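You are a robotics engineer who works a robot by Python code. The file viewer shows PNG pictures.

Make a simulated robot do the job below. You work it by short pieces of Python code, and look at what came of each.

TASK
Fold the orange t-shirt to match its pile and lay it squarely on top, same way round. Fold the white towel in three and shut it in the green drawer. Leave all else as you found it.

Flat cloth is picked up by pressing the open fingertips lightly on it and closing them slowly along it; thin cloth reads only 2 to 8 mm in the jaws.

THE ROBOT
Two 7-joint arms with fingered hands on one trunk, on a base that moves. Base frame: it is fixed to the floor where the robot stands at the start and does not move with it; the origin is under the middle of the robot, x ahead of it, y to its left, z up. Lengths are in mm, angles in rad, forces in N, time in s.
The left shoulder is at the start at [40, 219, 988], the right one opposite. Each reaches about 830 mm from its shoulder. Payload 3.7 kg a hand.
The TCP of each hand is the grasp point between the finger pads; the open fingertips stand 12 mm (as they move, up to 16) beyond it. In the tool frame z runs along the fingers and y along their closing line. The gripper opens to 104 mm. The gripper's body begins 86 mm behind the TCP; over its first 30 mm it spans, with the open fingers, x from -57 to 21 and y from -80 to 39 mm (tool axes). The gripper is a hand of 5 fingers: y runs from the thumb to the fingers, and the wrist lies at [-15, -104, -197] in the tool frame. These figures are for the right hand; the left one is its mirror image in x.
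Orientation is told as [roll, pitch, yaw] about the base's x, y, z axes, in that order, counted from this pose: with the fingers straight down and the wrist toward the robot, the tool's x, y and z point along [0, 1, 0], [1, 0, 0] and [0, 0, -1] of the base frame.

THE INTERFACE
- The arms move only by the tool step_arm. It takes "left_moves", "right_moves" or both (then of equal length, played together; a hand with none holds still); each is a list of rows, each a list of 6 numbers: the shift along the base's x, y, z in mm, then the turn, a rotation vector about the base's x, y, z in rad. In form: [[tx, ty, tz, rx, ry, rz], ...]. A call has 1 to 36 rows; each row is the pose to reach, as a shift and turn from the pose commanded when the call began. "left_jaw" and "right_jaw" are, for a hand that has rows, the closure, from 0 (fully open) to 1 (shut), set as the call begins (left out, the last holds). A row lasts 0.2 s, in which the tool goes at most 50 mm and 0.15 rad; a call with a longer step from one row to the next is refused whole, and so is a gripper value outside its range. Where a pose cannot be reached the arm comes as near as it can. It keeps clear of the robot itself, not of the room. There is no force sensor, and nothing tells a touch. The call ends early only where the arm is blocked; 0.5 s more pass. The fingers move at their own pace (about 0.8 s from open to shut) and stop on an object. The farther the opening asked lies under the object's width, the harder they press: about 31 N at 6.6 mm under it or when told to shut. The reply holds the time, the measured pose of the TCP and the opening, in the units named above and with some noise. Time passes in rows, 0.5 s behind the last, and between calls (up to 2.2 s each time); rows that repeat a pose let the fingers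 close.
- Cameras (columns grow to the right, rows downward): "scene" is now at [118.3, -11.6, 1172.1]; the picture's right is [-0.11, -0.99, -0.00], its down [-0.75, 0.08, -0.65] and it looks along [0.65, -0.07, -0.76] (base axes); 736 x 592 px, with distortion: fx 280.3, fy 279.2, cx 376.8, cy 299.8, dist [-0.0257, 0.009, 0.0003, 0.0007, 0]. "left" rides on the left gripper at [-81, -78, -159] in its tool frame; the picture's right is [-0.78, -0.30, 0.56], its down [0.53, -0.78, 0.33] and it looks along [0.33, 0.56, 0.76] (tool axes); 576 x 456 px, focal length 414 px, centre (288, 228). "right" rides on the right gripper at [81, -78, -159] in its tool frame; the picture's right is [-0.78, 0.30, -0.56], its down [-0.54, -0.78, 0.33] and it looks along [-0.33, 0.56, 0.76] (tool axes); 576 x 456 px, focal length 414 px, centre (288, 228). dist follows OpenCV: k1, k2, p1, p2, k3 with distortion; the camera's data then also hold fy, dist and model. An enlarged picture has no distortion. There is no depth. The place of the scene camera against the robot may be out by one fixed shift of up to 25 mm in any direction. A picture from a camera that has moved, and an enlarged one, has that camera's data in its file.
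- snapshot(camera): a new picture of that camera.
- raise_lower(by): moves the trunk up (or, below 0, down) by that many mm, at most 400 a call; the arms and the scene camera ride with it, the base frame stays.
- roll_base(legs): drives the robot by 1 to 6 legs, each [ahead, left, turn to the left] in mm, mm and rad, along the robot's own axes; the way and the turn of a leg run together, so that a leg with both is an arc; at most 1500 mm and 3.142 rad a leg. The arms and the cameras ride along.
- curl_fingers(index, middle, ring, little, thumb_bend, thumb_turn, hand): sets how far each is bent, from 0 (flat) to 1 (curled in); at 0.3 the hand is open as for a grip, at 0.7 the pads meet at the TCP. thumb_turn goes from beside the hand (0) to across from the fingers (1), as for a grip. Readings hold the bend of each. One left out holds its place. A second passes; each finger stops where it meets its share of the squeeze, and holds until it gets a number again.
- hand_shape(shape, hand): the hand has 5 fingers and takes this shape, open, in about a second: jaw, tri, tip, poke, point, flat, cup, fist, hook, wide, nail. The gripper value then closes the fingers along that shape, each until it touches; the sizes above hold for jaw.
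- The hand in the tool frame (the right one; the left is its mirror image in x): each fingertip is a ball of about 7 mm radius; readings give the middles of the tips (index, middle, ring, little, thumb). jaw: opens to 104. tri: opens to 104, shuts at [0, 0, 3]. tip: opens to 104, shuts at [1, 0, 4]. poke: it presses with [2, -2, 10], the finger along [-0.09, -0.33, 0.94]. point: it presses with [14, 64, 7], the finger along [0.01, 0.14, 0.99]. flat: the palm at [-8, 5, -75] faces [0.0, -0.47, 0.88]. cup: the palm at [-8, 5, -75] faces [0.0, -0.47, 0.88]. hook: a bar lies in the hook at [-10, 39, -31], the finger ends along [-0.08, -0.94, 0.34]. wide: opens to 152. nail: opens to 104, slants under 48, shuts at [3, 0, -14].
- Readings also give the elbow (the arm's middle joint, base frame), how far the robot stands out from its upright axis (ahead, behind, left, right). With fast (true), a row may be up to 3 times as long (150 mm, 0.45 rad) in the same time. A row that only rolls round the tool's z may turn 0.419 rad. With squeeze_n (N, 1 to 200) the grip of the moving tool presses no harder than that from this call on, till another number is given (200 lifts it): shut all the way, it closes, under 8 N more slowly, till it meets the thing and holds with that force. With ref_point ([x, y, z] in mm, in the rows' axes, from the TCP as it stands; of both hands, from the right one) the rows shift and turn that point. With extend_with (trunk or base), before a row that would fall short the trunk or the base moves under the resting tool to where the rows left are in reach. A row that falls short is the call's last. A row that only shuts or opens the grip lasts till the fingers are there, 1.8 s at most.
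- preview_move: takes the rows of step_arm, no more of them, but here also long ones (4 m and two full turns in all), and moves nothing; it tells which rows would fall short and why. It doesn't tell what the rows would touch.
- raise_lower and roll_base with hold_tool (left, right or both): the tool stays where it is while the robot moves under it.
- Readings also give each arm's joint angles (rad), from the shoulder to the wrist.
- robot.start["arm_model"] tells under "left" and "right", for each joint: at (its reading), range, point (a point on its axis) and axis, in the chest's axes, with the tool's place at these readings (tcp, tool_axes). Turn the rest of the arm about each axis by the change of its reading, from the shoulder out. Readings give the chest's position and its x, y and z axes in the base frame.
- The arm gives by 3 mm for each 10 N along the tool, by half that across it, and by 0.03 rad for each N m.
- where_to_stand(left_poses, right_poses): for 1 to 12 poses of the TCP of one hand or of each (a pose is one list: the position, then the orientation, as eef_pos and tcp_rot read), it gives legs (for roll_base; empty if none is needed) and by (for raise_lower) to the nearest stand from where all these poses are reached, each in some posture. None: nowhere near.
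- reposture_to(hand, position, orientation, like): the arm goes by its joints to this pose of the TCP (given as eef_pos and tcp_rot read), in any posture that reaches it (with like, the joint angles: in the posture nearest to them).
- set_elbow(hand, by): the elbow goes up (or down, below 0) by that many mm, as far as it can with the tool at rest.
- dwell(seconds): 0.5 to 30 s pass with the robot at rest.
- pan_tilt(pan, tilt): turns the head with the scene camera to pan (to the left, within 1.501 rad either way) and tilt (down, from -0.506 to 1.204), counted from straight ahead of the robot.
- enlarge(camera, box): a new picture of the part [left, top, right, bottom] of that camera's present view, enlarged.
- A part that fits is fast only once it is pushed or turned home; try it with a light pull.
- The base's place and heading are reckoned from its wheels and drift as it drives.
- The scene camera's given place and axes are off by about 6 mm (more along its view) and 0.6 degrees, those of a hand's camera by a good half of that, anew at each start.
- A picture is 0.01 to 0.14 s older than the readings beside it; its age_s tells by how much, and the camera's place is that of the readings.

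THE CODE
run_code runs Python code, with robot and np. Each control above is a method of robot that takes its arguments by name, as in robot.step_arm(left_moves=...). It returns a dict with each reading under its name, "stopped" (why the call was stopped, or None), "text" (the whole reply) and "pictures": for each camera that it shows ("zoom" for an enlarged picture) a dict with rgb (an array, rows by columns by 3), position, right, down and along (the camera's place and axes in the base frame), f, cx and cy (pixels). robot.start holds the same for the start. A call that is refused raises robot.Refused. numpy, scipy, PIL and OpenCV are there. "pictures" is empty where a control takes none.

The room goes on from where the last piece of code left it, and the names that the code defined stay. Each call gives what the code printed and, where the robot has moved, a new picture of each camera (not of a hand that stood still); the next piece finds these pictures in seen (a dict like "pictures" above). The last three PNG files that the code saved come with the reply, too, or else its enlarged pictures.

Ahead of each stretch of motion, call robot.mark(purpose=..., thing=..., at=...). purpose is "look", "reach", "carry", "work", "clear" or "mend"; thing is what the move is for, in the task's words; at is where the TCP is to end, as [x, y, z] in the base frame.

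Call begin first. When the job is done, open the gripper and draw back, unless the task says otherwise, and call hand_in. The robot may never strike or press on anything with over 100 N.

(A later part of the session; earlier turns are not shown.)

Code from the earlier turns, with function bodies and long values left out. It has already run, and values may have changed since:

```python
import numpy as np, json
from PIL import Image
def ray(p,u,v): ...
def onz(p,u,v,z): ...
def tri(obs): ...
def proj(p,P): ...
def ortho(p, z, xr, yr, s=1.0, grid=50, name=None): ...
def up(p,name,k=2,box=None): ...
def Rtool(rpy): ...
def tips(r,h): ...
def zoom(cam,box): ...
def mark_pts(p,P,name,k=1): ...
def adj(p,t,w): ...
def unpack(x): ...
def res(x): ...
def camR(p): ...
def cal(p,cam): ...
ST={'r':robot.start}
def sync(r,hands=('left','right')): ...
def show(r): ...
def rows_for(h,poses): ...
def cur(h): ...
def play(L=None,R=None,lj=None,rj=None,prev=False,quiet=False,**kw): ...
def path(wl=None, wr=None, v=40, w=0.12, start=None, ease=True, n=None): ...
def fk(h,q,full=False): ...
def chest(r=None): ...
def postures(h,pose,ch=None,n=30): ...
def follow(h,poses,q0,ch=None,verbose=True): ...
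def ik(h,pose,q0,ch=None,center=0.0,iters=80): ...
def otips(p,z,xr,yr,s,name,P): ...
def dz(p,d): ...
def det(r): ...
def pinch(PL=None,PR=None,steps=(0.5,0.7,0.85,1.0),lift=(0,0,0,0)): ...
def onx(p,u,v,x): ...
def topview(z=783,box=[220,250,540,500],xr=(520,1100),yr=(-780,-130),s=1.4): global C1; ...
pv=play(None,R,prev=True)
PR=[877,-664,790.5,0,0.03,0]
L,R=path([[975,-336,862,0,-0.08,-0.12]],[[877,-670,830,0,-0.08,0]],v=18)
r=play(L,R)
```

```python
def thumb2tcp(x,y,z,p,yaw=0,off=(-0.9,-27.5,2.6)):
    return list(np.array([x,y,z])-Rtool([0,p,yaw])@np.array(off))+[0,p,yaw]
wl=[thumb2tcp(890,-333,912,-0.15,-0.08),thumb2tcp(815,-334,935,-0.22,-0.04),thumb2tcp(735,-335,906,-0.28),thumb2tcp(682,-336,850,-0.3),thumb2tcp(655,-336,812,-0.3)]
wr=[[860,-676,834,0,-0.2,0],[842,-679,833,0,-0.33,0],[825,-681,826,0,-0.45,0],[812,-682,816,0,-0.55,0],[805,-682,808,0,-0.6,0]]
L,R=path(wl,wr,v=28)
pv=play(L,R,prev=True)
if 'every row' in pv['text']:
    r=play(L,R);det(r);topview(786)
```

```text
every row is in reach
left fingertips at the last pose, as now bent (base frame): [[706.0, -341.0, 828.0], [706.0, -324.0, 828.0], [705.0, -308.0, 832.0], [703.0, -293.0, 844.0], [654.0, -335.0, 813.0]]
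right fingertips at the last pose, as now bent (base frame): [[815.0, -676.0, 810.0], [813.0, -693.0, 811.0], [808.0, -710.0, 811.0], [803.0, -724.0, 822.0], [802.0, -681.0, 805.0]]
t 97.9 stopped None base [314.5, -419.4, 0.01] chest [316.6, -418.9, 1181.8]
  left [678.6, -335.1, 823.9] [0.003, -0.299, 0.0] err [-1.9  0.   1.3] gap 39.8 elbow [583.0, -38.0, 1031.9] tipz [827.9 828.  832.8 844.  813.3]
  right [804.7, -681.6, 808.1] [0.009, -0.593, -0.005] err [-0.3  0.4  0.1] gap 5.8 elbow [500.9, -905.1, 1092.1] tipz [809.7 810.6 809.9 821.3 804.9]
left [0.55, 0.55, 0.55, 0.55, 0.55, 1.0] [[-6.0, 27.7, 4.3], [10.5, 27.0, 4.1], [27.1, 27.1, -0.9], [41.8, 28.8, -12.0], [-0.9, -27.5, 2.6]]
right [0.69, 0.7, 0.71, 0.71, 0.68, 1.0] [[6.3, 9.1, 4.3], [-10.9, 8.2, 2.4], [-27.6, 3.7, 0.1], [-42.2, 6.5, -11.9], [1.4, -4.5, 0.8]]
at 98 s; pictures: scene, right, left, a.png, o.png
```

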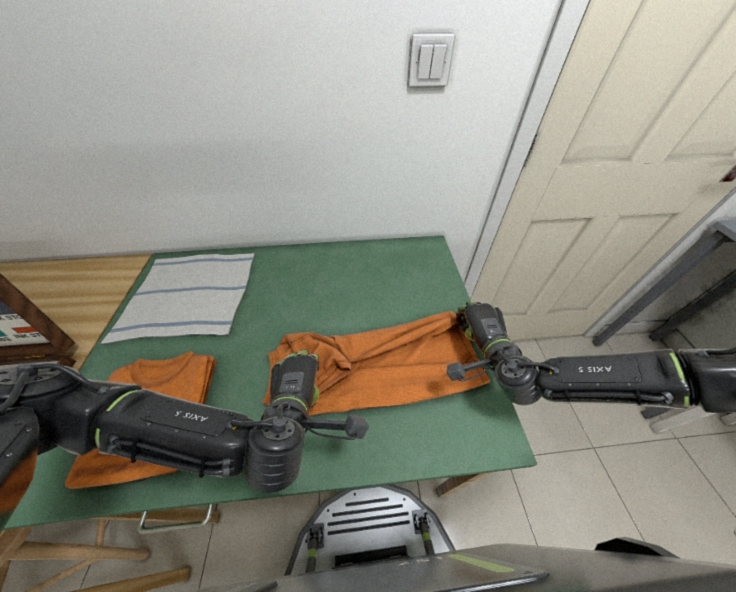

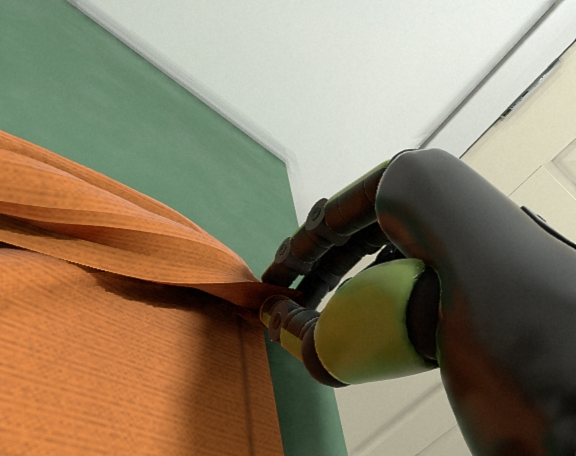

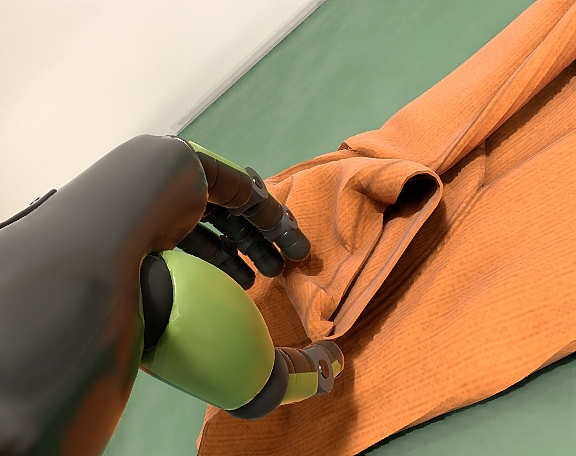

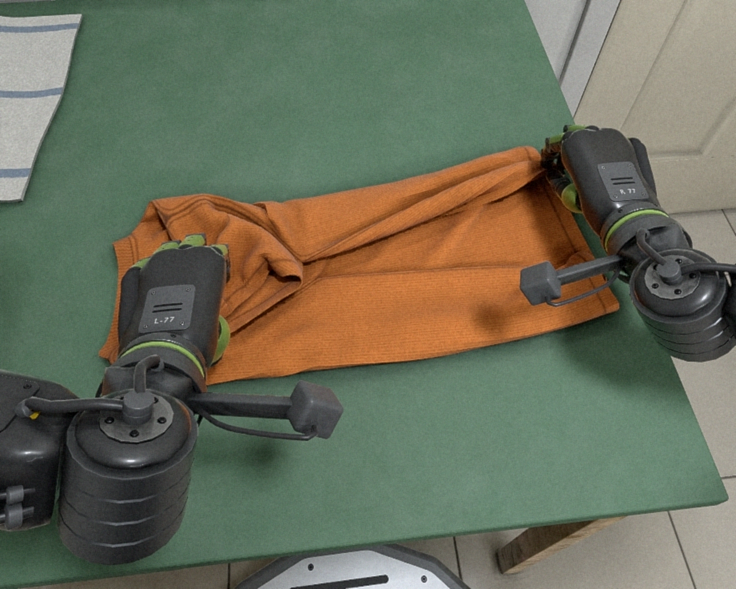

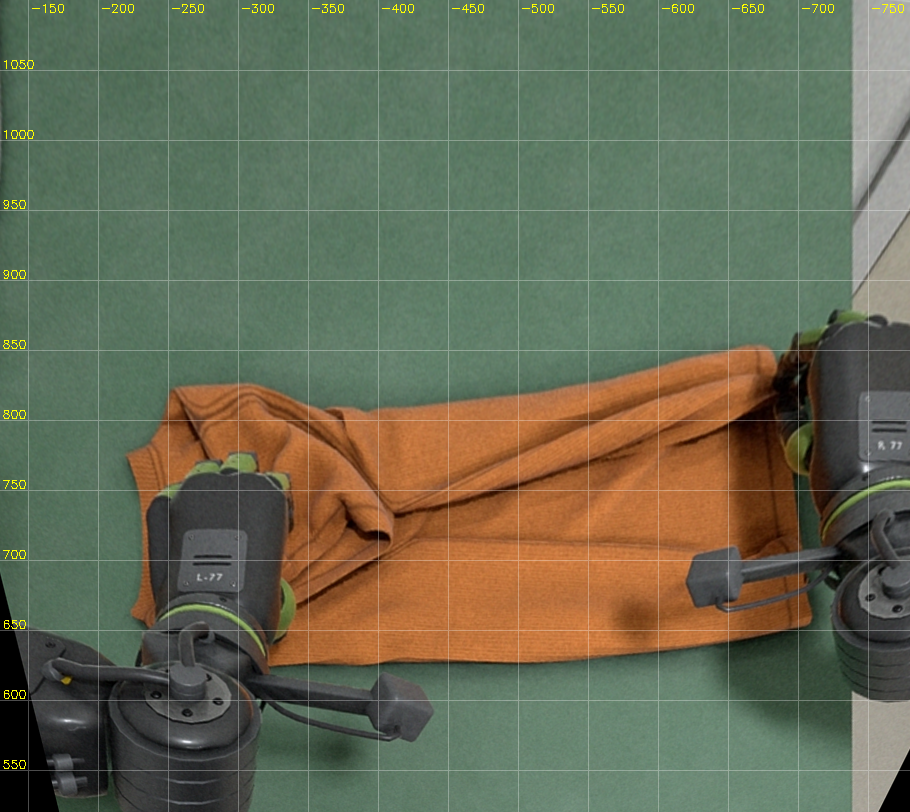

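```python
robot.mark(purpose='mend',thing='orange t-shirt',at=[672,-335,797])
fo=(2.2,27.3,4.2)
L,_=path([thumb2tcp(699,-333,812,-0.02,0,fo),thumb2tcp(698,-333,788.5,0.12,0,fo)],None,v=14,w=0.1)
r=play(L,None);det(r)
r=robot.curl_fingers(thumb_bend=0.3,hand='left');ST['r']=r;show(r);det(r)
D1=zoom('left',[150,180,480,456]);topview(786);Image.fromarray(D1['rgb']).save('b.png')
```

```text
t 99.7 stopped None base [314.5, -419.4, 0.01] chest [316.6, -418.8, 1181.7]
  left [671.0, -335.0, 798.5] [-0.002, 0.115, 0.003] err [-0.4  0.2  2.6] gap 40.2 elbow [588.0, -29.1, 1051.0] tipz [791.1 791.3 796.2 807.  799.1]
  right [804.5, -681.4, 808.2] [0.007, -0.593, -0.003] err [-0.5  0.6  0.2] gap 5.8 elbow [500.9, -905.1, 1092.1] tipz [809.8 810.7 810.  821.5 805. ]
left [0.55, 0.55, 0.55, 0.55, 0.55, 1.0] [[-6.0, 27.7, 4.3], [10.5, 27.0, 4.1], [27.1, 27.1, -0.9], [41.8, 28.8, -12.0], [-0.9, -27.5, 2.6]]
right [0.69, 0.7, 0.71, 0.71, 0.68, 1.0] [[6.3, 9.1, 4.3], [-10.9, 8.2, 2.4], [-27.6, 3.7, 0.1], [-42.2, 6.5, -11.9], [1.4, -4.5, 0.8]]
t 100.8 stopped None base [314.5, -419.4, 0.01] chest [316.7, -418.9, 1181.7]
  left [670.8, -334.9, 798.3] [-0.002, 0.113, 0.003] err [-0.6  0.3  2.4] gap 63.7 elbow [588.0, -29.1, 1051.0] tipz [791.6 793.1 796.1 806.9 801.8]
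  right [804.5, -681.3, 808.1] [0.009, -0.593, -0.003] err [-0.5  0.7  0.1] gap 5.8 elbow [500.9, -905.1, 1092.1] tipz [809.7 810.6 809.9 821.3 804.9]
left [0.56, 0.56, 0.55, 0.55, 0.33, 1.0] [[-6.0, 24.9, 3.9], [11.0, 25.3, 2.3], [27.1, 27.1, -0.9], [41.8, 28.8, -12.0], [3.9, -52.9, 2.5]]
right [0.69, 0.7, 0.71, 0.71, 0.68, 1.0] [[6.3, 9.1, 4.3], [-10.9, 8.2, 2.4], [-27.6, 3.7, 0.1], [-42.2, 6.5, -11.9], [1.4, -4.5, 0.8]]
at 101 s; pictures: scene, left, a.png, o.png, b.png
```

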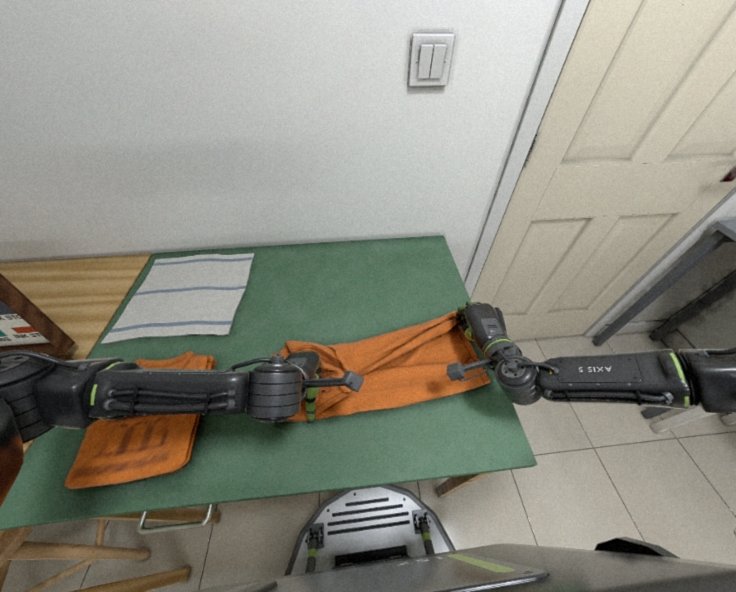

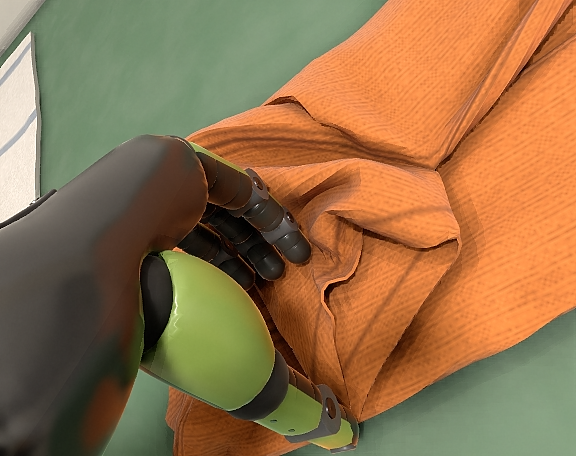

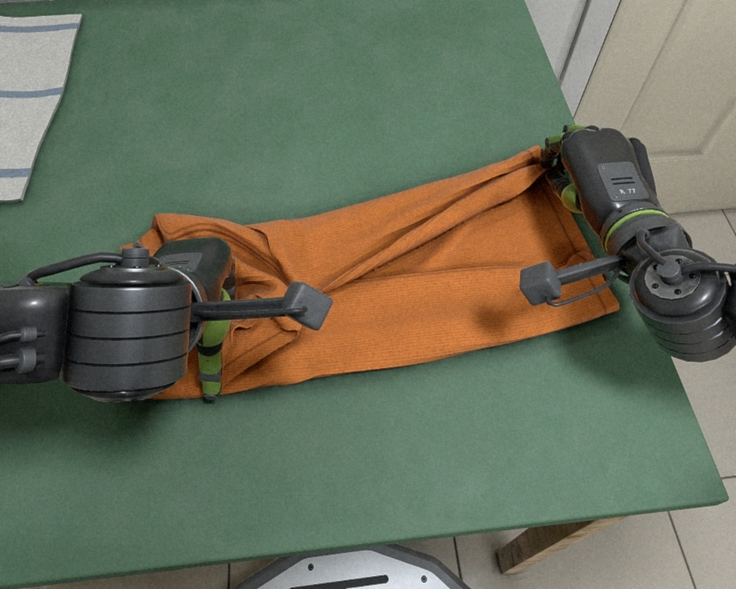

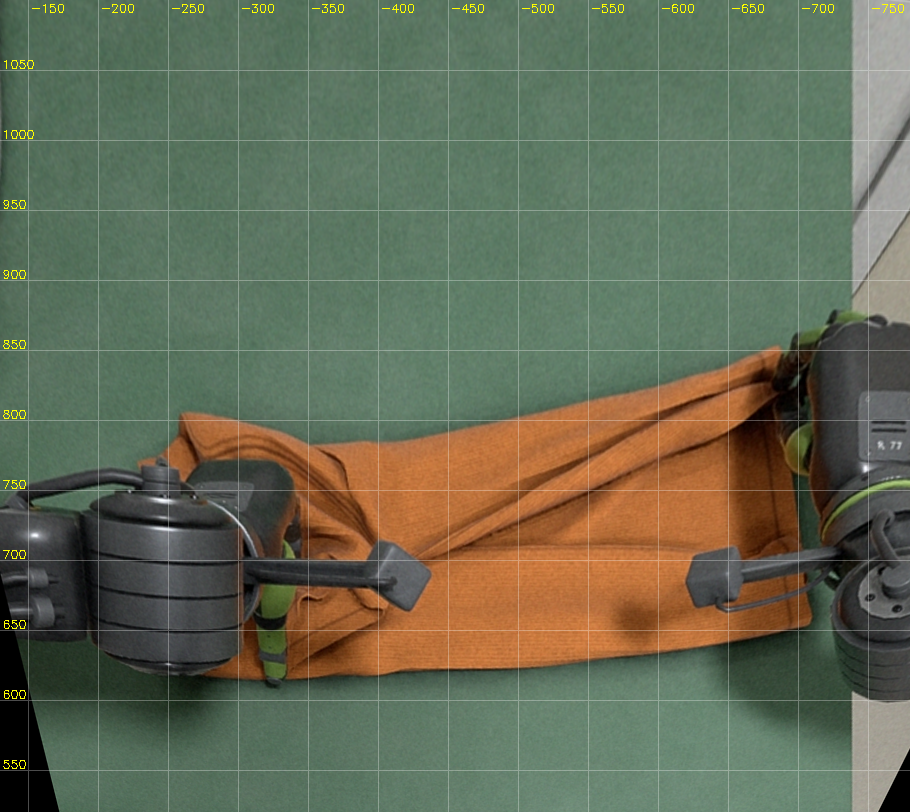

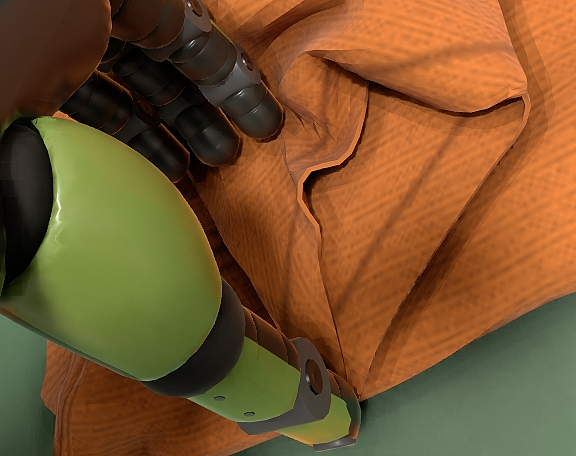

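```python
D1=zoom('scene',[288,400,334,437]);D2=zoom('left',[305,380,401,456]);D3=zoom('scene',[250,330,380,440])
```

```text
at 101 s; pictures: 141_zoom.png, 142_zoom.png, 143_zoom.png
```

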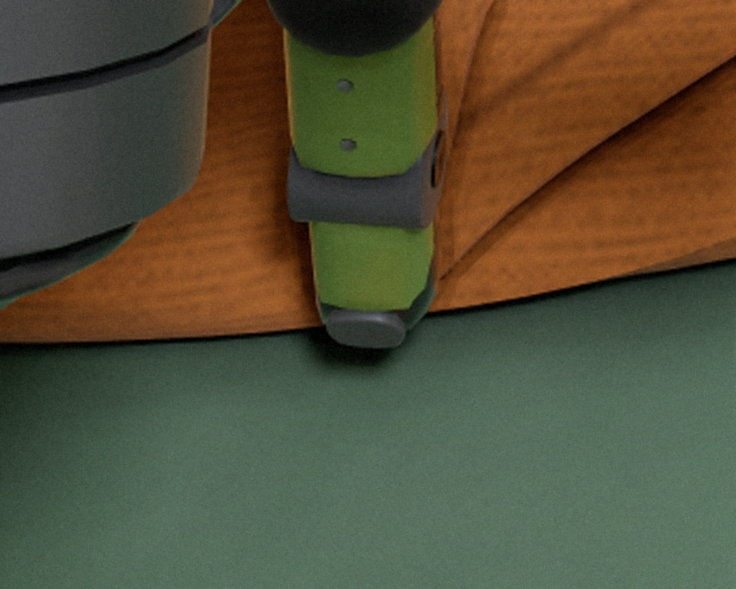

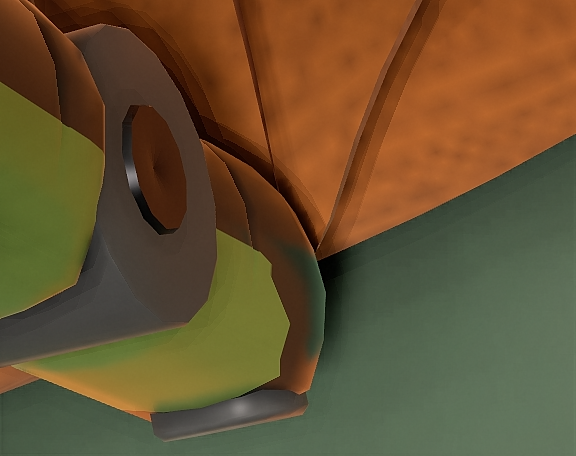

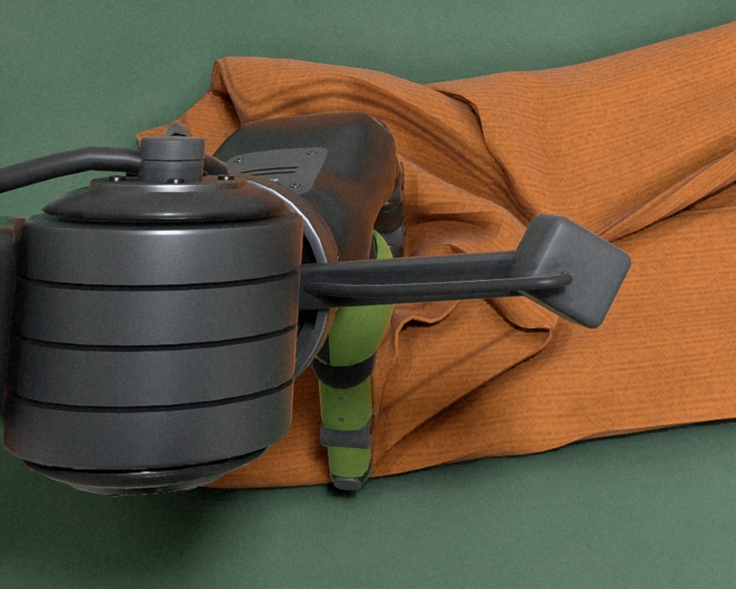

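```python
robot.mark(purpose='mend',thing='orange t-shirt',at=[700,-335,798])
a=cur('left');b=cur('right')
L=[a+[d,0,1.5,0,0,0] for d in (5,11,17,23,28,30)]
R=[b+[dx,0,z,0,p,0] for dx,z,p in ((-3,1,0),(-7,4,0.02),(-13,7,0.05),(-20,10,0.08),(-26,24,0.1),(-30,42,0.12))]
r=play(L,R,rj=0.62);det(r)
D1=zoom('left',[150,180,480,456]);topview(786);Image.fromarray(D1['rgb']).save('b.png')
```

```text
t 102.8 stopped None base [314.5, -419.4, 0.01] chest [316.3, -418.9, 1180.9]
  left [699.9, -334.7, 798.7] [0.002, 0.117, 0.002] err [-1.5  0.5  1.3] gap 69.6 elbow [593.1, -30.8, 1057.1] tipz [791.9 792.5 796.5 807.3 803.4]
  right [774.8, -681.6, 850.9] [0.004, -0.478, -0.006] err [-0.2  0.4  0.9] gap 39.7 elbow [479.1, -925.0, 1124.8] tipz [859.6 860.  863.3 874.8 836. ]
left [0.56, 0.56, 0.55, 0.55, 0.33, 1.0] [[-6.3, 25.5, 3.8], [11.2, 26.0, 3.2], [27.1, 27.1, -0.9], [41.8, 28.8, -12.0], [4.7, -58.2, 2.1]]
right [0.55, 0.55, 0.55, 0.55, 0.55, 1.0] [[5.8, 26.5, 4.0], [-10.7, 27.2, 3.8], [-27.8, 27.4, 0.1], [-42.7, 28.2, -12.5], [0.5, -27.0, 2.8]]
at 103 s; pictures: scene, right, left, a.png, o.png, b.png
```

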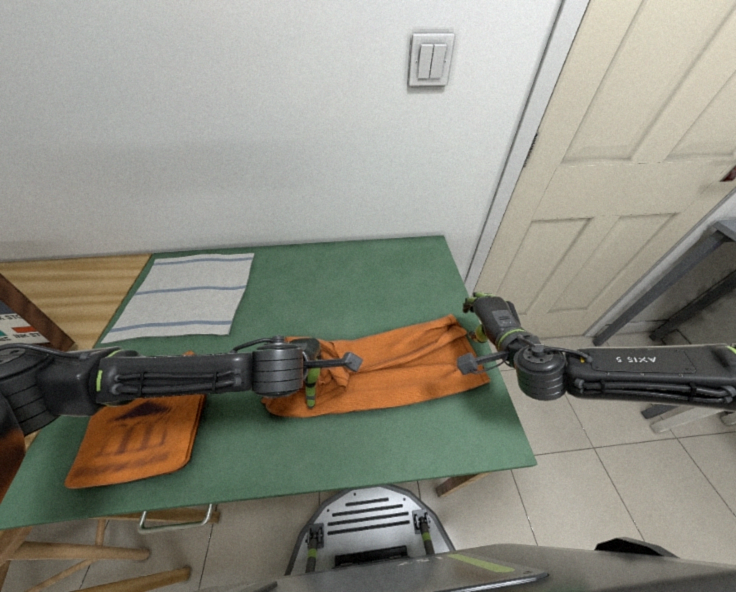

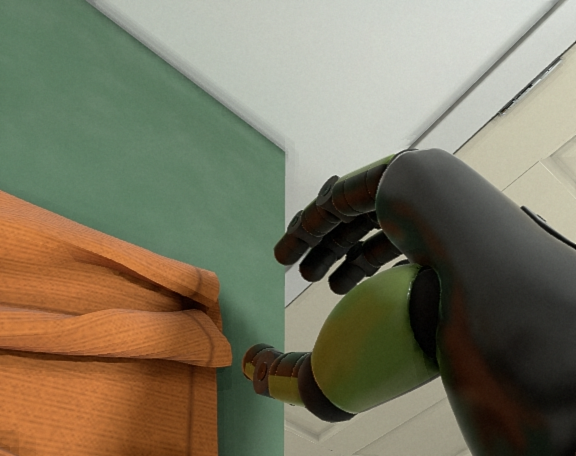

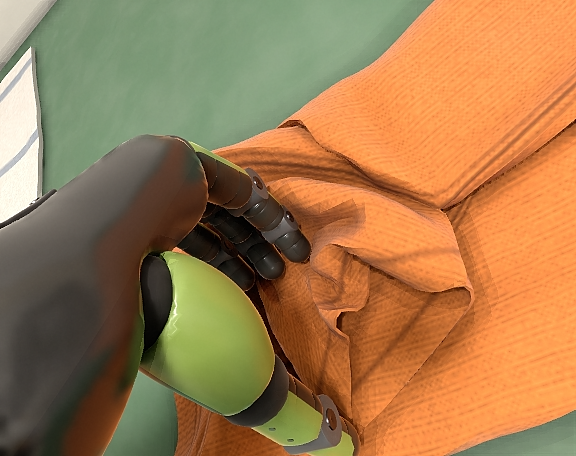

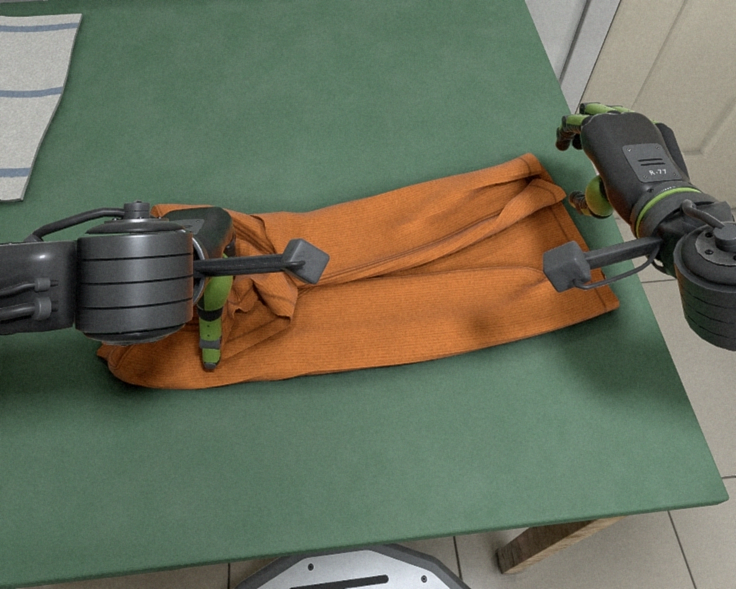

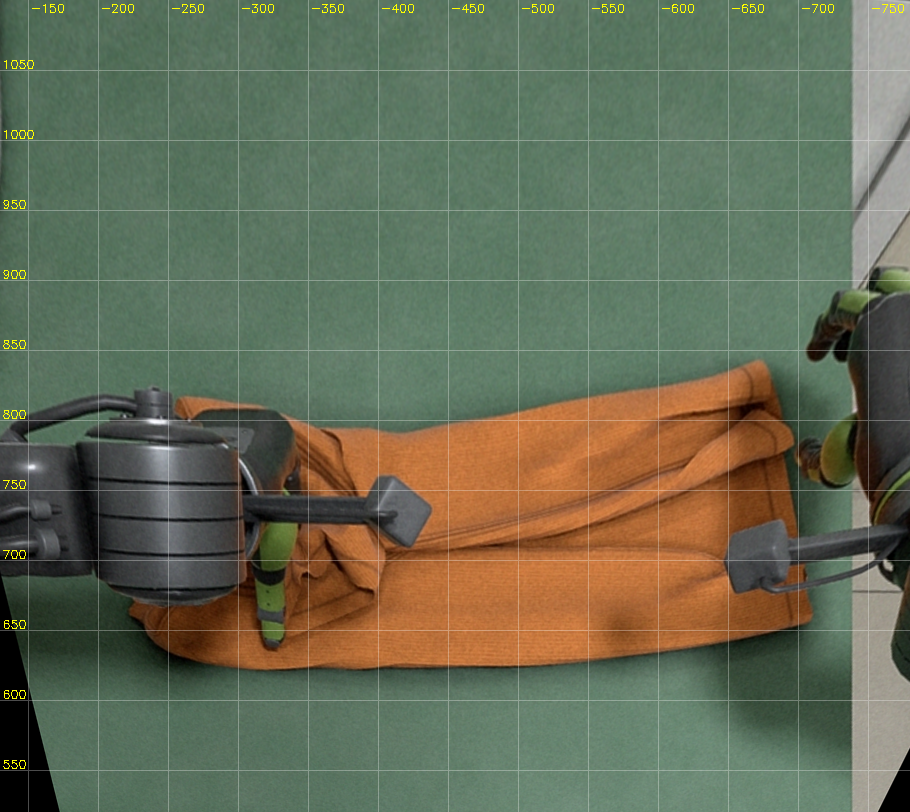

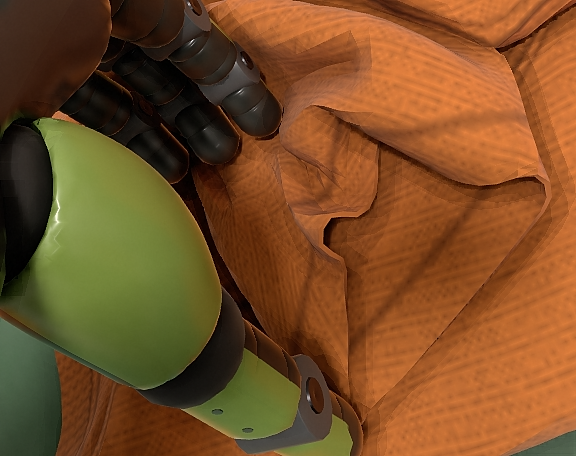

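```python
d1=cal(D1,'left')
for n,u,v in[('mid',430,270),('snag',362,420),('corner',550,195),('edge',345,265),('deep',390,170)]:print(n,onz(d1,u,v,789).round())
robot.mark(purpose='mend',thing='orange t-shirt',at=[668,-362,797])
r=robot.hand_shape(shape='poke',hand='right');ST['r']=r;det(r)
po=np.array(r['right_fingertips'][0])
_,R=path(None,[thumb2tcp(730,-600,865,-0.52,0.6,po),thumb2tcp(672,-450,838,-0.6,1.3,po),thumb2tcp(666,-385,822,-0.6,1.45,po)],v=40,w=0.14)
pv=play(None,R,prev=True)
if 'every row' in pv['text']:
    r=play(None,R);det(r);print(tips(r,'right').round(),tips(r,'left').round())
```

```text
mid [ 664. -364.  789.]
snag [ 640. -331.  789.]
corner [ 667. -398.  789.]
edge [ 675. -344.  789.]
deep [ 691. -367.  789.]
left [0.56, 0.56, 0.55, 0.55, 0.33, 1.0] [[-6.3, 25.5, 3.8], [11.2, 26.0, 3.2], [27.1, 27.1, -0.9], [41.8, 28.8, -12.0], [4.7, -58.2, 2.1]]
right [0.67, 0.91, 0.93, 0.92, 1.0, 0.94] [[2.5, 6.0, 4.8], [-8.7, -3.0, -43.8], [-25.2, -7.4, -51.6], [-38.5, -9.7, -55.2], [11.0, -0.1, -38.1]]
every row is in reach
right fingertips at the last pose, as now bent (base frame): [[667.0, -385.0, 822.0], [673.0, -421.0, 858.0], [688.0, -431.0, 862.0], [702.0, -436.0, 863.0], [654.0, -413.0, 855.0]]
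t 107.5 stopped None base [314.5, -419.4, 0.01] chest [317.1, -418.2, 1182.7]
  left [699.7, -334.3, 798.8] [0.0, 0.117, 0.002] err [-1.7  0.9  1.4] gap 69.9 elbow [593.2, -31.0, 1057.8] tipz [792.  792.6 796.5 807.4 804.9]
  right [667.8, -392.4, 823.6] [0.002, -0.599, 1.449] err [0.2 0.5 1. ] gap 0.0 elbow [632.1, -789.8, 1141.9] tipz [820.2 860.2 864.4 870.4 856.1]
left [0.56, 0.56, 0.55, 0.55, 0.33, 1.0] [[-6.3, 25.5, 3.8], [11.2, 26.0, 3.2], [27.1, 27.1, -0.9], [41.8, 28.8, -12.0], [4.3, -58.3, 0.7]]
right [0.71, 0.93, 0.95, 0.96, 1.0, 1.0] [[2.3, -0.8, 3.6], [-9.9, -3.9, -47.0], [-24.8, -7.4, -54.5], [-37.0, -7.6, -61.9], [6.1, -2.1, -40.8]]
[[ 666. -391.  820.]
 [ 674. -423.  860.]
 [ 688. -432.  864.]
 [ 700. -438.  870.]
 [ 659. -416.  856.]] [[ 725. -341.  792.]
 [ 725. -323.  793.]
 [ 727. -307.  797.]
 [ 730. -292.  807.]
 [ 642. -330.  805.]]
at 108 s; pictures: scene, right
```

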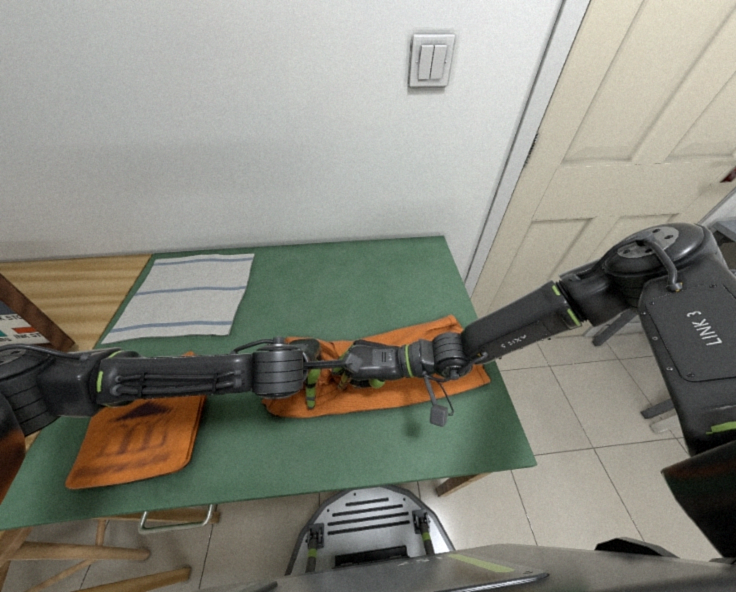

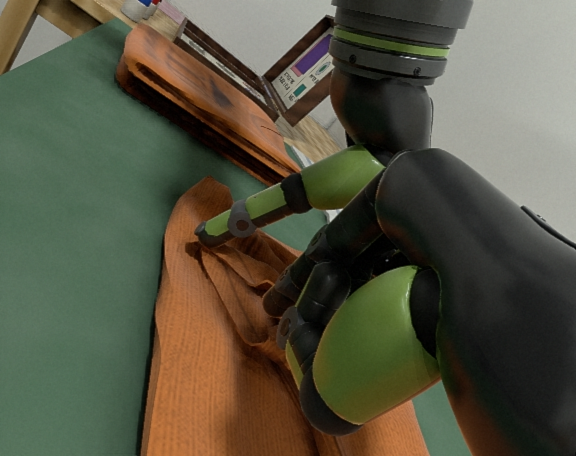

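```python
D1=zoom('right',[160,200,270,290]);D2=zoom('left',[250,220,500,456])
```

```text
at 108 s; pictures: 152_zoom.png, 153_zoom.png
```

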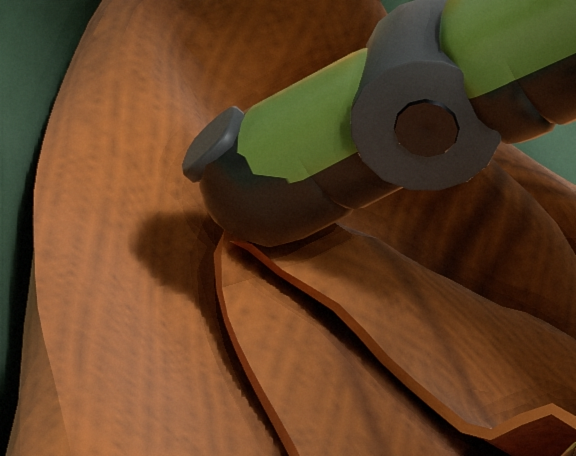

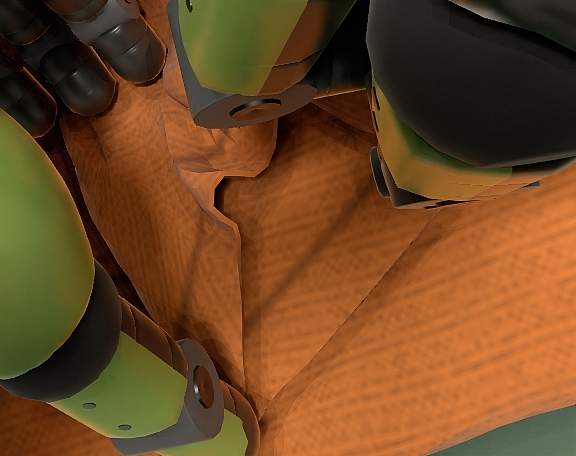

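```python
print(tri([(cal(D1,'right'),222,233),(cal(D2,'left'),262,418)]))
po=np.array([2.3,-0.8,3.6])
_,R=path(None,[thumb2tcp(665,-368,806,-0.6,1.45,po),thumb2tcp(665,-364,787,-0.6,1.45,po)],v=14)
r=play(None,R);det(r)
a=cur('left')
L=[a+[-d*0.1,d*0.2,d,0,0,0] for d in (4,9,15,21,27)]
r=play(L,None);det(r)
D1=zoom('right',[150,150,330,320]);
```

```text
(array([ 639.7, -335.1,  796.5]), [np.float64(1.0), np.float64(1.0)])
t 109.6 stopped None base [314.5, -419.4, 0.01] chest [317.0, -418.0, 1182.7]
  left [700.0, -334.3, 798.8] [0.0, 0.117, 0.002] err [-1.4  0.9  1.4] gap 69.9 elbow [592.0, -31.0, 1057.0] tipz [792.  792.6 796.5 807.4 804.9]
  right [667.0, -365.5, 791.2] [0.004, -0.599, 1.447] err [-0.1  0.1  0.8] gap 0.0 elbow [638.0, -764.0, 1108.9] tipz [788.9 827.8 832.  837.9 823.7]
left [0.56, 0.56, 0.55, 0.55, 0.34, 1.0] [[-6.3, 25.5, 3.8], [11.2, 26.0, 3.2], [27.1, 27.1, -0.9], [41.8, 28.8, -12.0], [4.3, -58.3, 0.7]]
right [0.71, 0.93, 0.95, 0.96, 1.0, 1.0] [[1.7, 0.9, 3.4], [-9.9, -3.9, -47.0], [-24.8, -7.4, -54.5], [-37.0, -7.6, -61.9], [6.1, -2.1, -40.8]]
t 111.2 stopped None base [314.5, -419.4, 0.01] chest [317.3, -417.9, 1182.6]
  left [697.3, -329.2, 825.0] [0.0, 0.115, 0.002] err [-1.4  0.6  0.6] gap 69.1 elbow [592.9, -23.9, 1069.0] tipz [818.5 818.4 822.8 833.6 829.6]
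  right [667.0, -365.0, 791.4] [0.003, -0.6, 1.447] err [-0.1  0.6  1. ] gap 0.0 elbow [638.0, -764.0, 1108.9] tipz [789.  828.  832.1 838.1 823.9]
left [0.55, 0.55, 0.55, 0.55, 0.34, 1.0] [[-6.0, 26.7, 3.5], [11.1, 27.3, 3.5], [27.1, 27.1, -0.9], [41.8, 28.8, -12.0], [2.9, -57.8, 2.0]]
right [0.71, 0.93, 0.95, 0.96, 1.0, 1.0] [[1.8, 2.1, 4.3], [-9.9, -3.9, -47.0], [-24.8, -7.4, -54.5], [-37.0, -7.6, -61.9], [6.1, -2.1, -40.8]]
at 112 s; pictures: scene, right, left, 156_zoom.png
```

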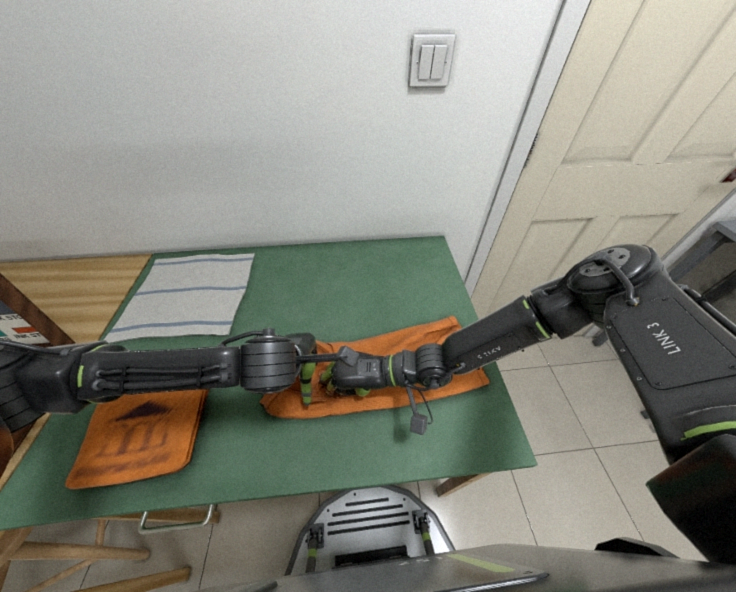

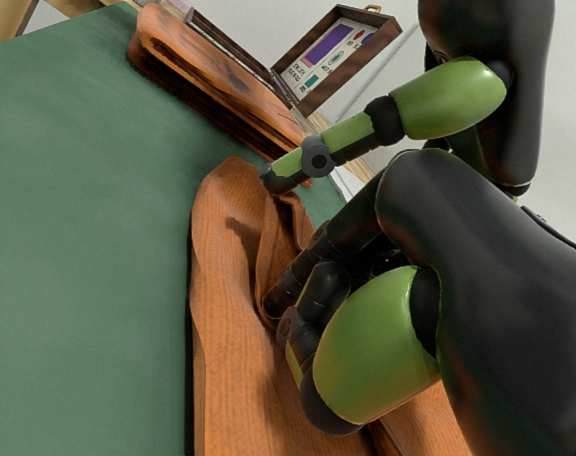

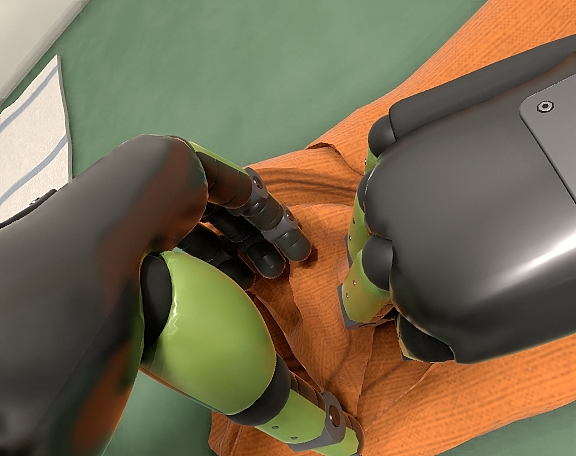

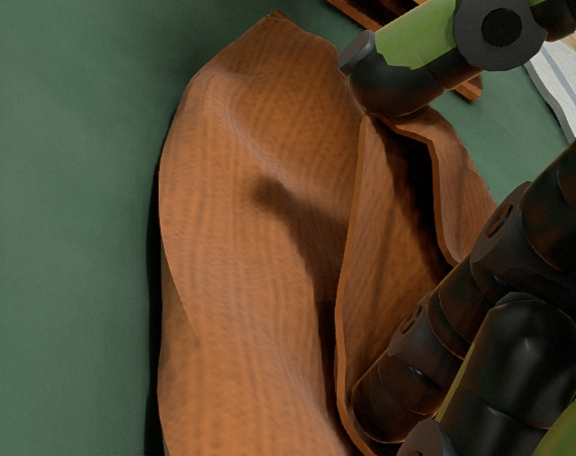

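```python
_,R=path(None,[thumb2tcp(665,-364,781.5,-0.5,1.45,po)],v=6,w=0.05)
r=play(None,R);det(r)
a=cur('left')
L=[a+[-d*0.2,d*0.3,d,0,0,0] for d in (4,8,12,16,20)]
r=play(L,None);det(r)
D1=zoom('right',[150,110,370,340]);
```

```text
t 113.0 stopped None base [314.5, -419.4, 0.01] chest [316.7, -418.1, 1182.7]
  left [697.2, -329.4, 825.0] [0.0, 0.114, 0.004] err [-1.5  0.4  0.6] gap 68.6 elbow [592.9, -23.9, 1068.1] tipz [818.5 818.4 822.8 833.6 828.9]
  right [668.1, -363.7, 790.9] [0.005, -0.51, 1.443] err [0.9 1.6 5.9] gap 0.0 elbow [640.0, -763.9, 1114.9] tipz [786.9 830.  834.7 841.1 824.8]
left [0.55, 0.55, 0.55, 0.55, 0.34, 0.99] [[-6.0, 26.7, 3.5], [11.1, 27.3, 3.5], [27.1, 27.1, -0.9], [41.8, 28.8, -12.0], [2.5, -56.5, 2.5]]
right [0.73, 0.93, 0.95, 0.96, 1.0, 1.0] [[5.1, -5.1, 1.8], [-9.9, -3.9, -47.0], [-24.8, -7.4, -54.5], [-37.0, -7.6, -61.9], [6.3, -4.2, -41.2]]
t 115.3 stopped None base [314.5, -419.3, 0.01] chest [316.3, -417.2, 1181.1]
  left [693.8, -324.2, 845.1] [0.0, 0.117, 0.002] err [-0.9 -0.4  0.7] gap 70.7 elbow [595.2, -18.0, 1080.9] tipz [838.5 838.4 842.8 853.7 850.9]
  right [667.9, -362.9, 790.4] [0.004, -0.51, 1.445] err [0.7 2.4 5.4] gap 0.0 elbow [639.9, -764.1, 1113.9] tipz [787.5 829.5 834.3 840.6 824.4]
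left [0.55, 0.55, 0.55, 0.55, 0.34, 1.0] [[-6.0, 26.7, 3.5], [11.1, 27.3, 3.5], [27.1, 27.1, -0.9], [41.8, 28.8, -12.0], [4.9, -58.7, 1.1]]
right [0.73, 0.93, 0.95, 0.96, 1.0, 1.0] [[3.3, -3.7, 1.3], [-9.9, -3.9, -47.0], [-24.8, -7.4, -54.5], [-37.0, -7.6, -61.9], [5.9, -2.9, -40.5]]
at 115 s; pictures: scene, right, left, 160_zoom.png
```

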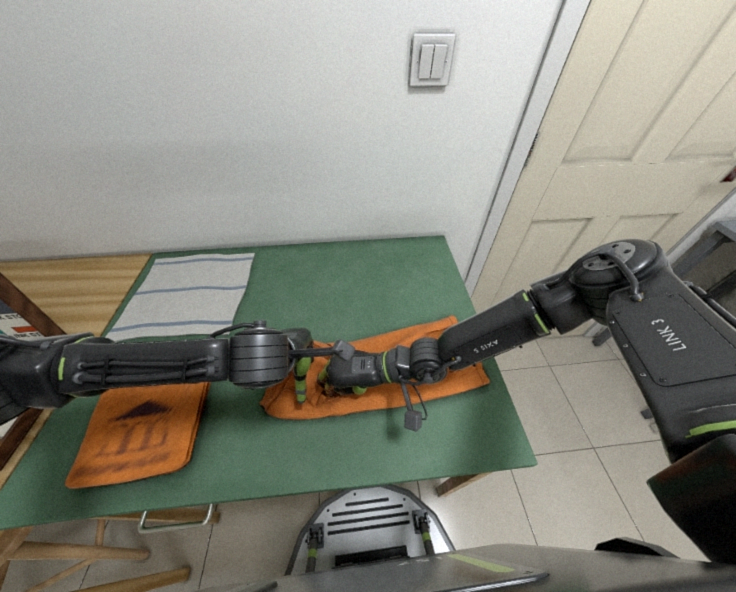

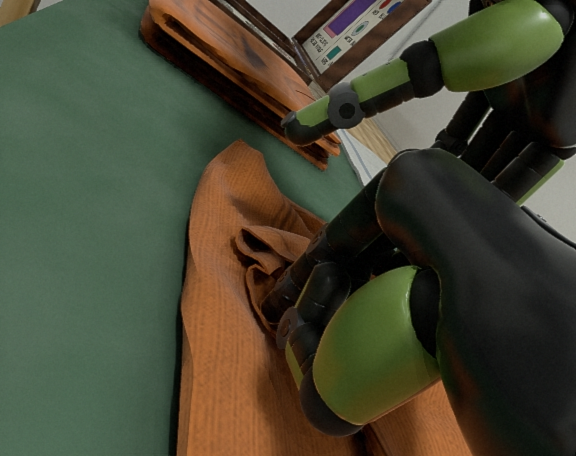

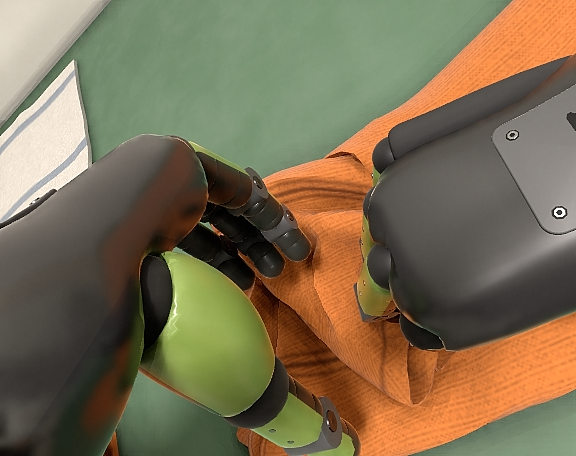

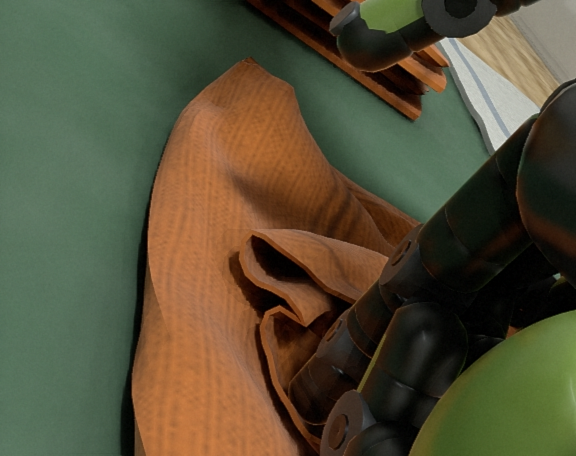

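```python
robot.mark(purpose='clear',thing='orange t-shirt',at=[665,-390,845])
L,R=path([[700,-300,875,0,0.08,-0.1],[705,-215,890,0,0,-0.35]],[thumb2tcp(662,-366,806,-0.5,1.45,po),thumb2tcp(660,-385,842,-0.5,1.45,po)],v=30)
r=play(L,R,lj=0.6);det(r)
topview(787)
```

```text
t 116.9 stopped None base [314.5, -419.4, 0.01] chest [316.5, -416.9, 1181.2]
  left [704.2, -215.2, 891.3] [-0.005, -0.004, -0.351] err [-0.8 -0.2  1.3] gap 38.9 elbow [477.9, 92.0, 1144.1] tipz [887.3 888.2 891.4 903.4 887.8]
  right [662.2, -385.2, 846.0] [0.005, -0.501, 1.445] err [0.  1.1 0.5] gap 0.0 elbow [626.1, -801.0, 1152.1] tipz [843.8 885.3 890.1 896.5 880.2]
left [0.54, 0.54, 0.54, 0.54, 0.55, 1.0] [[-6.0, 27.4, 4.1], [11.4, 27.4, 3.2], [27.8, 28.1, -0.1], [41.9, 30.5, -12.2], [1.6, -28.3, 3.4]]
right [0.71, 0.93, 0.95, 0.96, 1.0, 1.0] [[3.0, 0.6, 2.9], [-9.9, -3.9, -47.0], [-24.8, -7.4, -54.5], [-37.0, -7.6, -61.9], [5.9, -2.9, -40.5]]
at 117 s; pictures: scene, right, left, a.png, o.png
```

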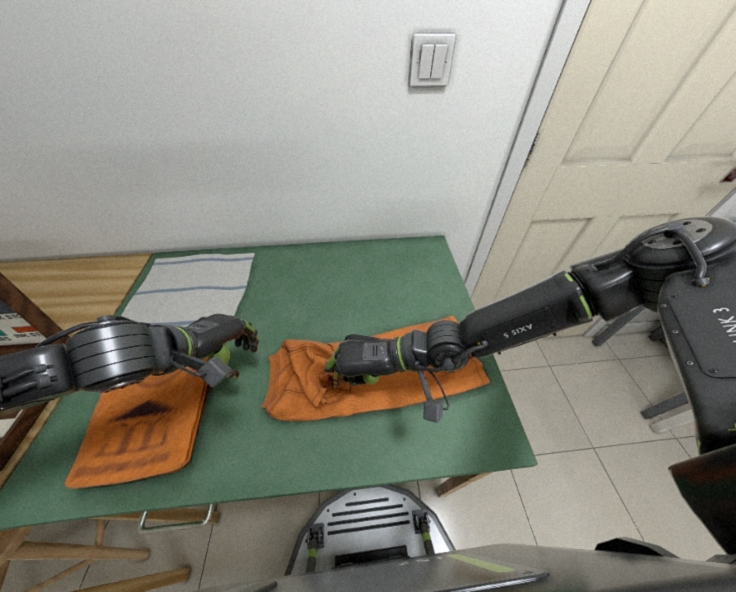

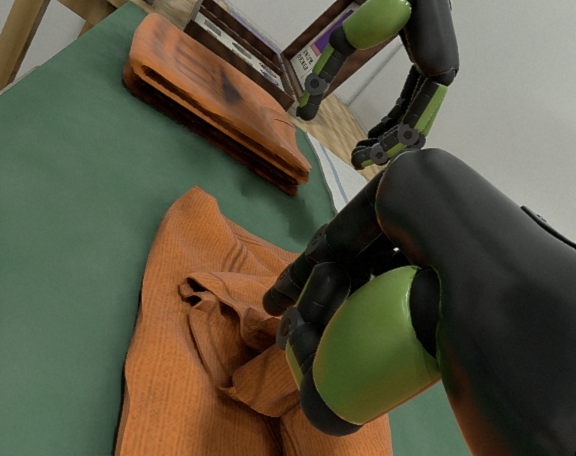

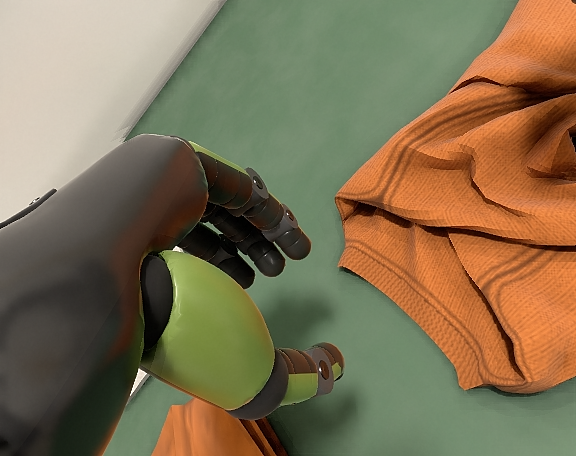

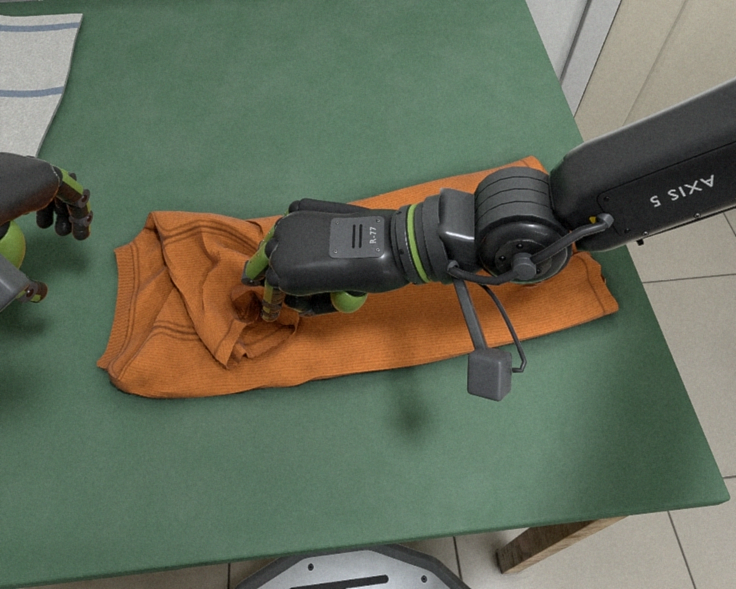

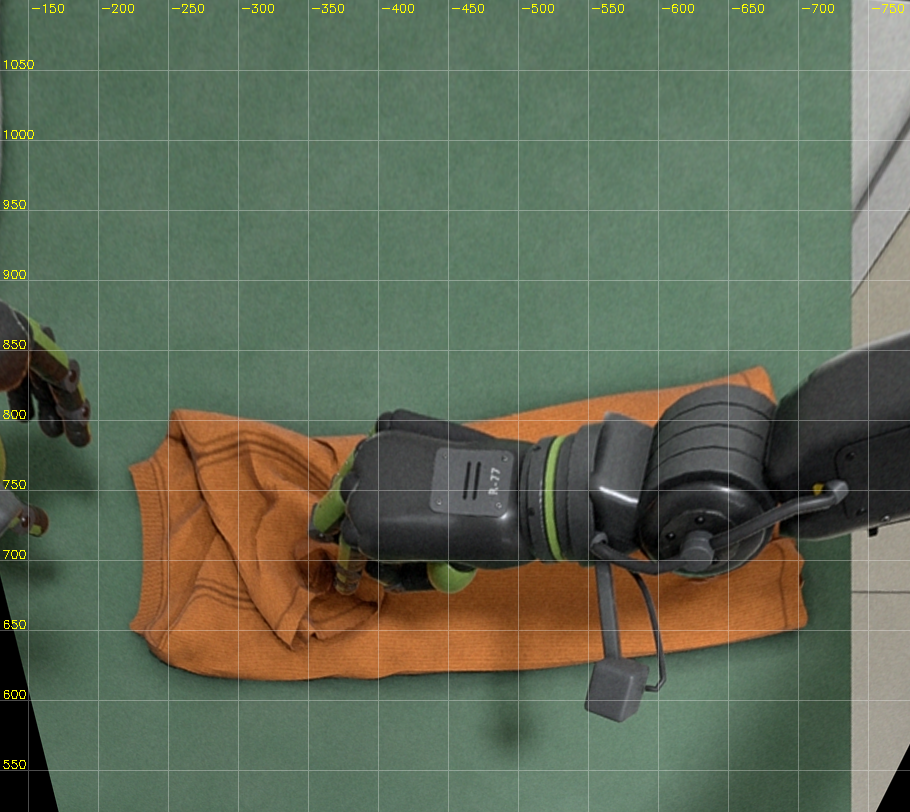

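```python
robot.mark(purpose='mend',thing='orange t-shirt',at=[772,-440,794])
r=robot.hand_shape(shape='jaw',hand='right');ST['r']=r;det(r)
_,R=path(None,[[715,-430,845,0,-0.2,1.5],[736,-440,818,0,-0.025,1.55],[738,-440,794.5,0,-0.025,1.55]],v=28)
r=play(None,R,rj=0.62)
_,R=path(None,[[772,-442,794.5,0,-0.025,1.55]],v=10)
r=play(None,R)
robot.mark(purpose='reach',thing='orange t-shirt',at=[810,-670,792])
_,R=path(None,[[776,-448,825,0,-0.025,1.55],[790,-560,850,0,-0.025,1.65],[806,-680,850,0,-0.025,1.75]],v=40)
r=play(None,R)
topview(787)
```

```text
left [0.54, 0.54, 0.54, 0.54, 0.55, 1.0] [[-6.0, 27.4, 4.1], [11.4, 27.4, 3.2], [27.8, 28.1, -0.1], [41.9, 30.5, -12.2], [1.6, -28.3, 3.4]]
right [0.32, 0.32, 0.35, 0.39, 0.33, 0.97] [[4.9, 55.9, 4.6], [-10.9, 57.2, 4.5], [-26.9, 51.9, 2.3], [-43.3, 49.7, -14.6], [1.0, -56.2, 2.9]]
t 119.0 stopped None base [314.5, -419.3, 0.01] chest [316.9, -416.7, 1182.0]
  left [704.0, -215.6, 891.0] [-0.006, -0.002, -0.349] err [-1.  -0.6  1. ] gap 38.9 elbow [478.0, 90.9, 1144.1] tipz [887.  887.8 891.  903.  887.5]
  right [681.9, -404.5, 846.0] [-0.002, -0.393, 1.458] err [-56.1  35.5  51.5] gap 48.8 elbow [650.1, -751.9, 1223.9] tipz [854.6 854.3 858.5 870.1 831.9]
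t 120.2 stopped None base [314.5, -419.4, 0.01] chest [316.9, -416.8, 1182.0]
  left [704.2, -215.5, 891.1] [-0.006, -0.003, -0.349] err [-0.8 -0.5  1.1] gap 38.9 elbow [478.0, 90.9, 1144.1] tipz [887.1 887.9 891.1 903.1 887.6]
  right [686.0, -404.3, 845.7] [-0.01, -0.389, 1.454] err [-86.   37.7  51.2] gap 38.1 elbow [650.1, -751.9, 1223.9] tipz [852.  852.9 856.8 867.9 832.9]
t 121.1 stopped None base [314.5, -419.4, 0.01] chest [317.0, -416.8, 1182.0]
  left [704.4, -215.4, 890.9] [-0.006, -0.002, -0.349] err [-0.6 -0.4  0.9] gap 38.9 elbow [478.0, 90.9, 1144.1] tipz [886.9 887.7 890.9 902.9 887.4]
  right [687.3, -406.9, 864.5] [-0.012, -0.389, 1.451] err [-118.7  273.1   14.5] gap 38.1 elbow [645.0, -758.1, 1239.0] tipz [870.8 871.7 875.7 886.8 851.7]
at 121 s; pictures: scene, right, a.png, o.png
```

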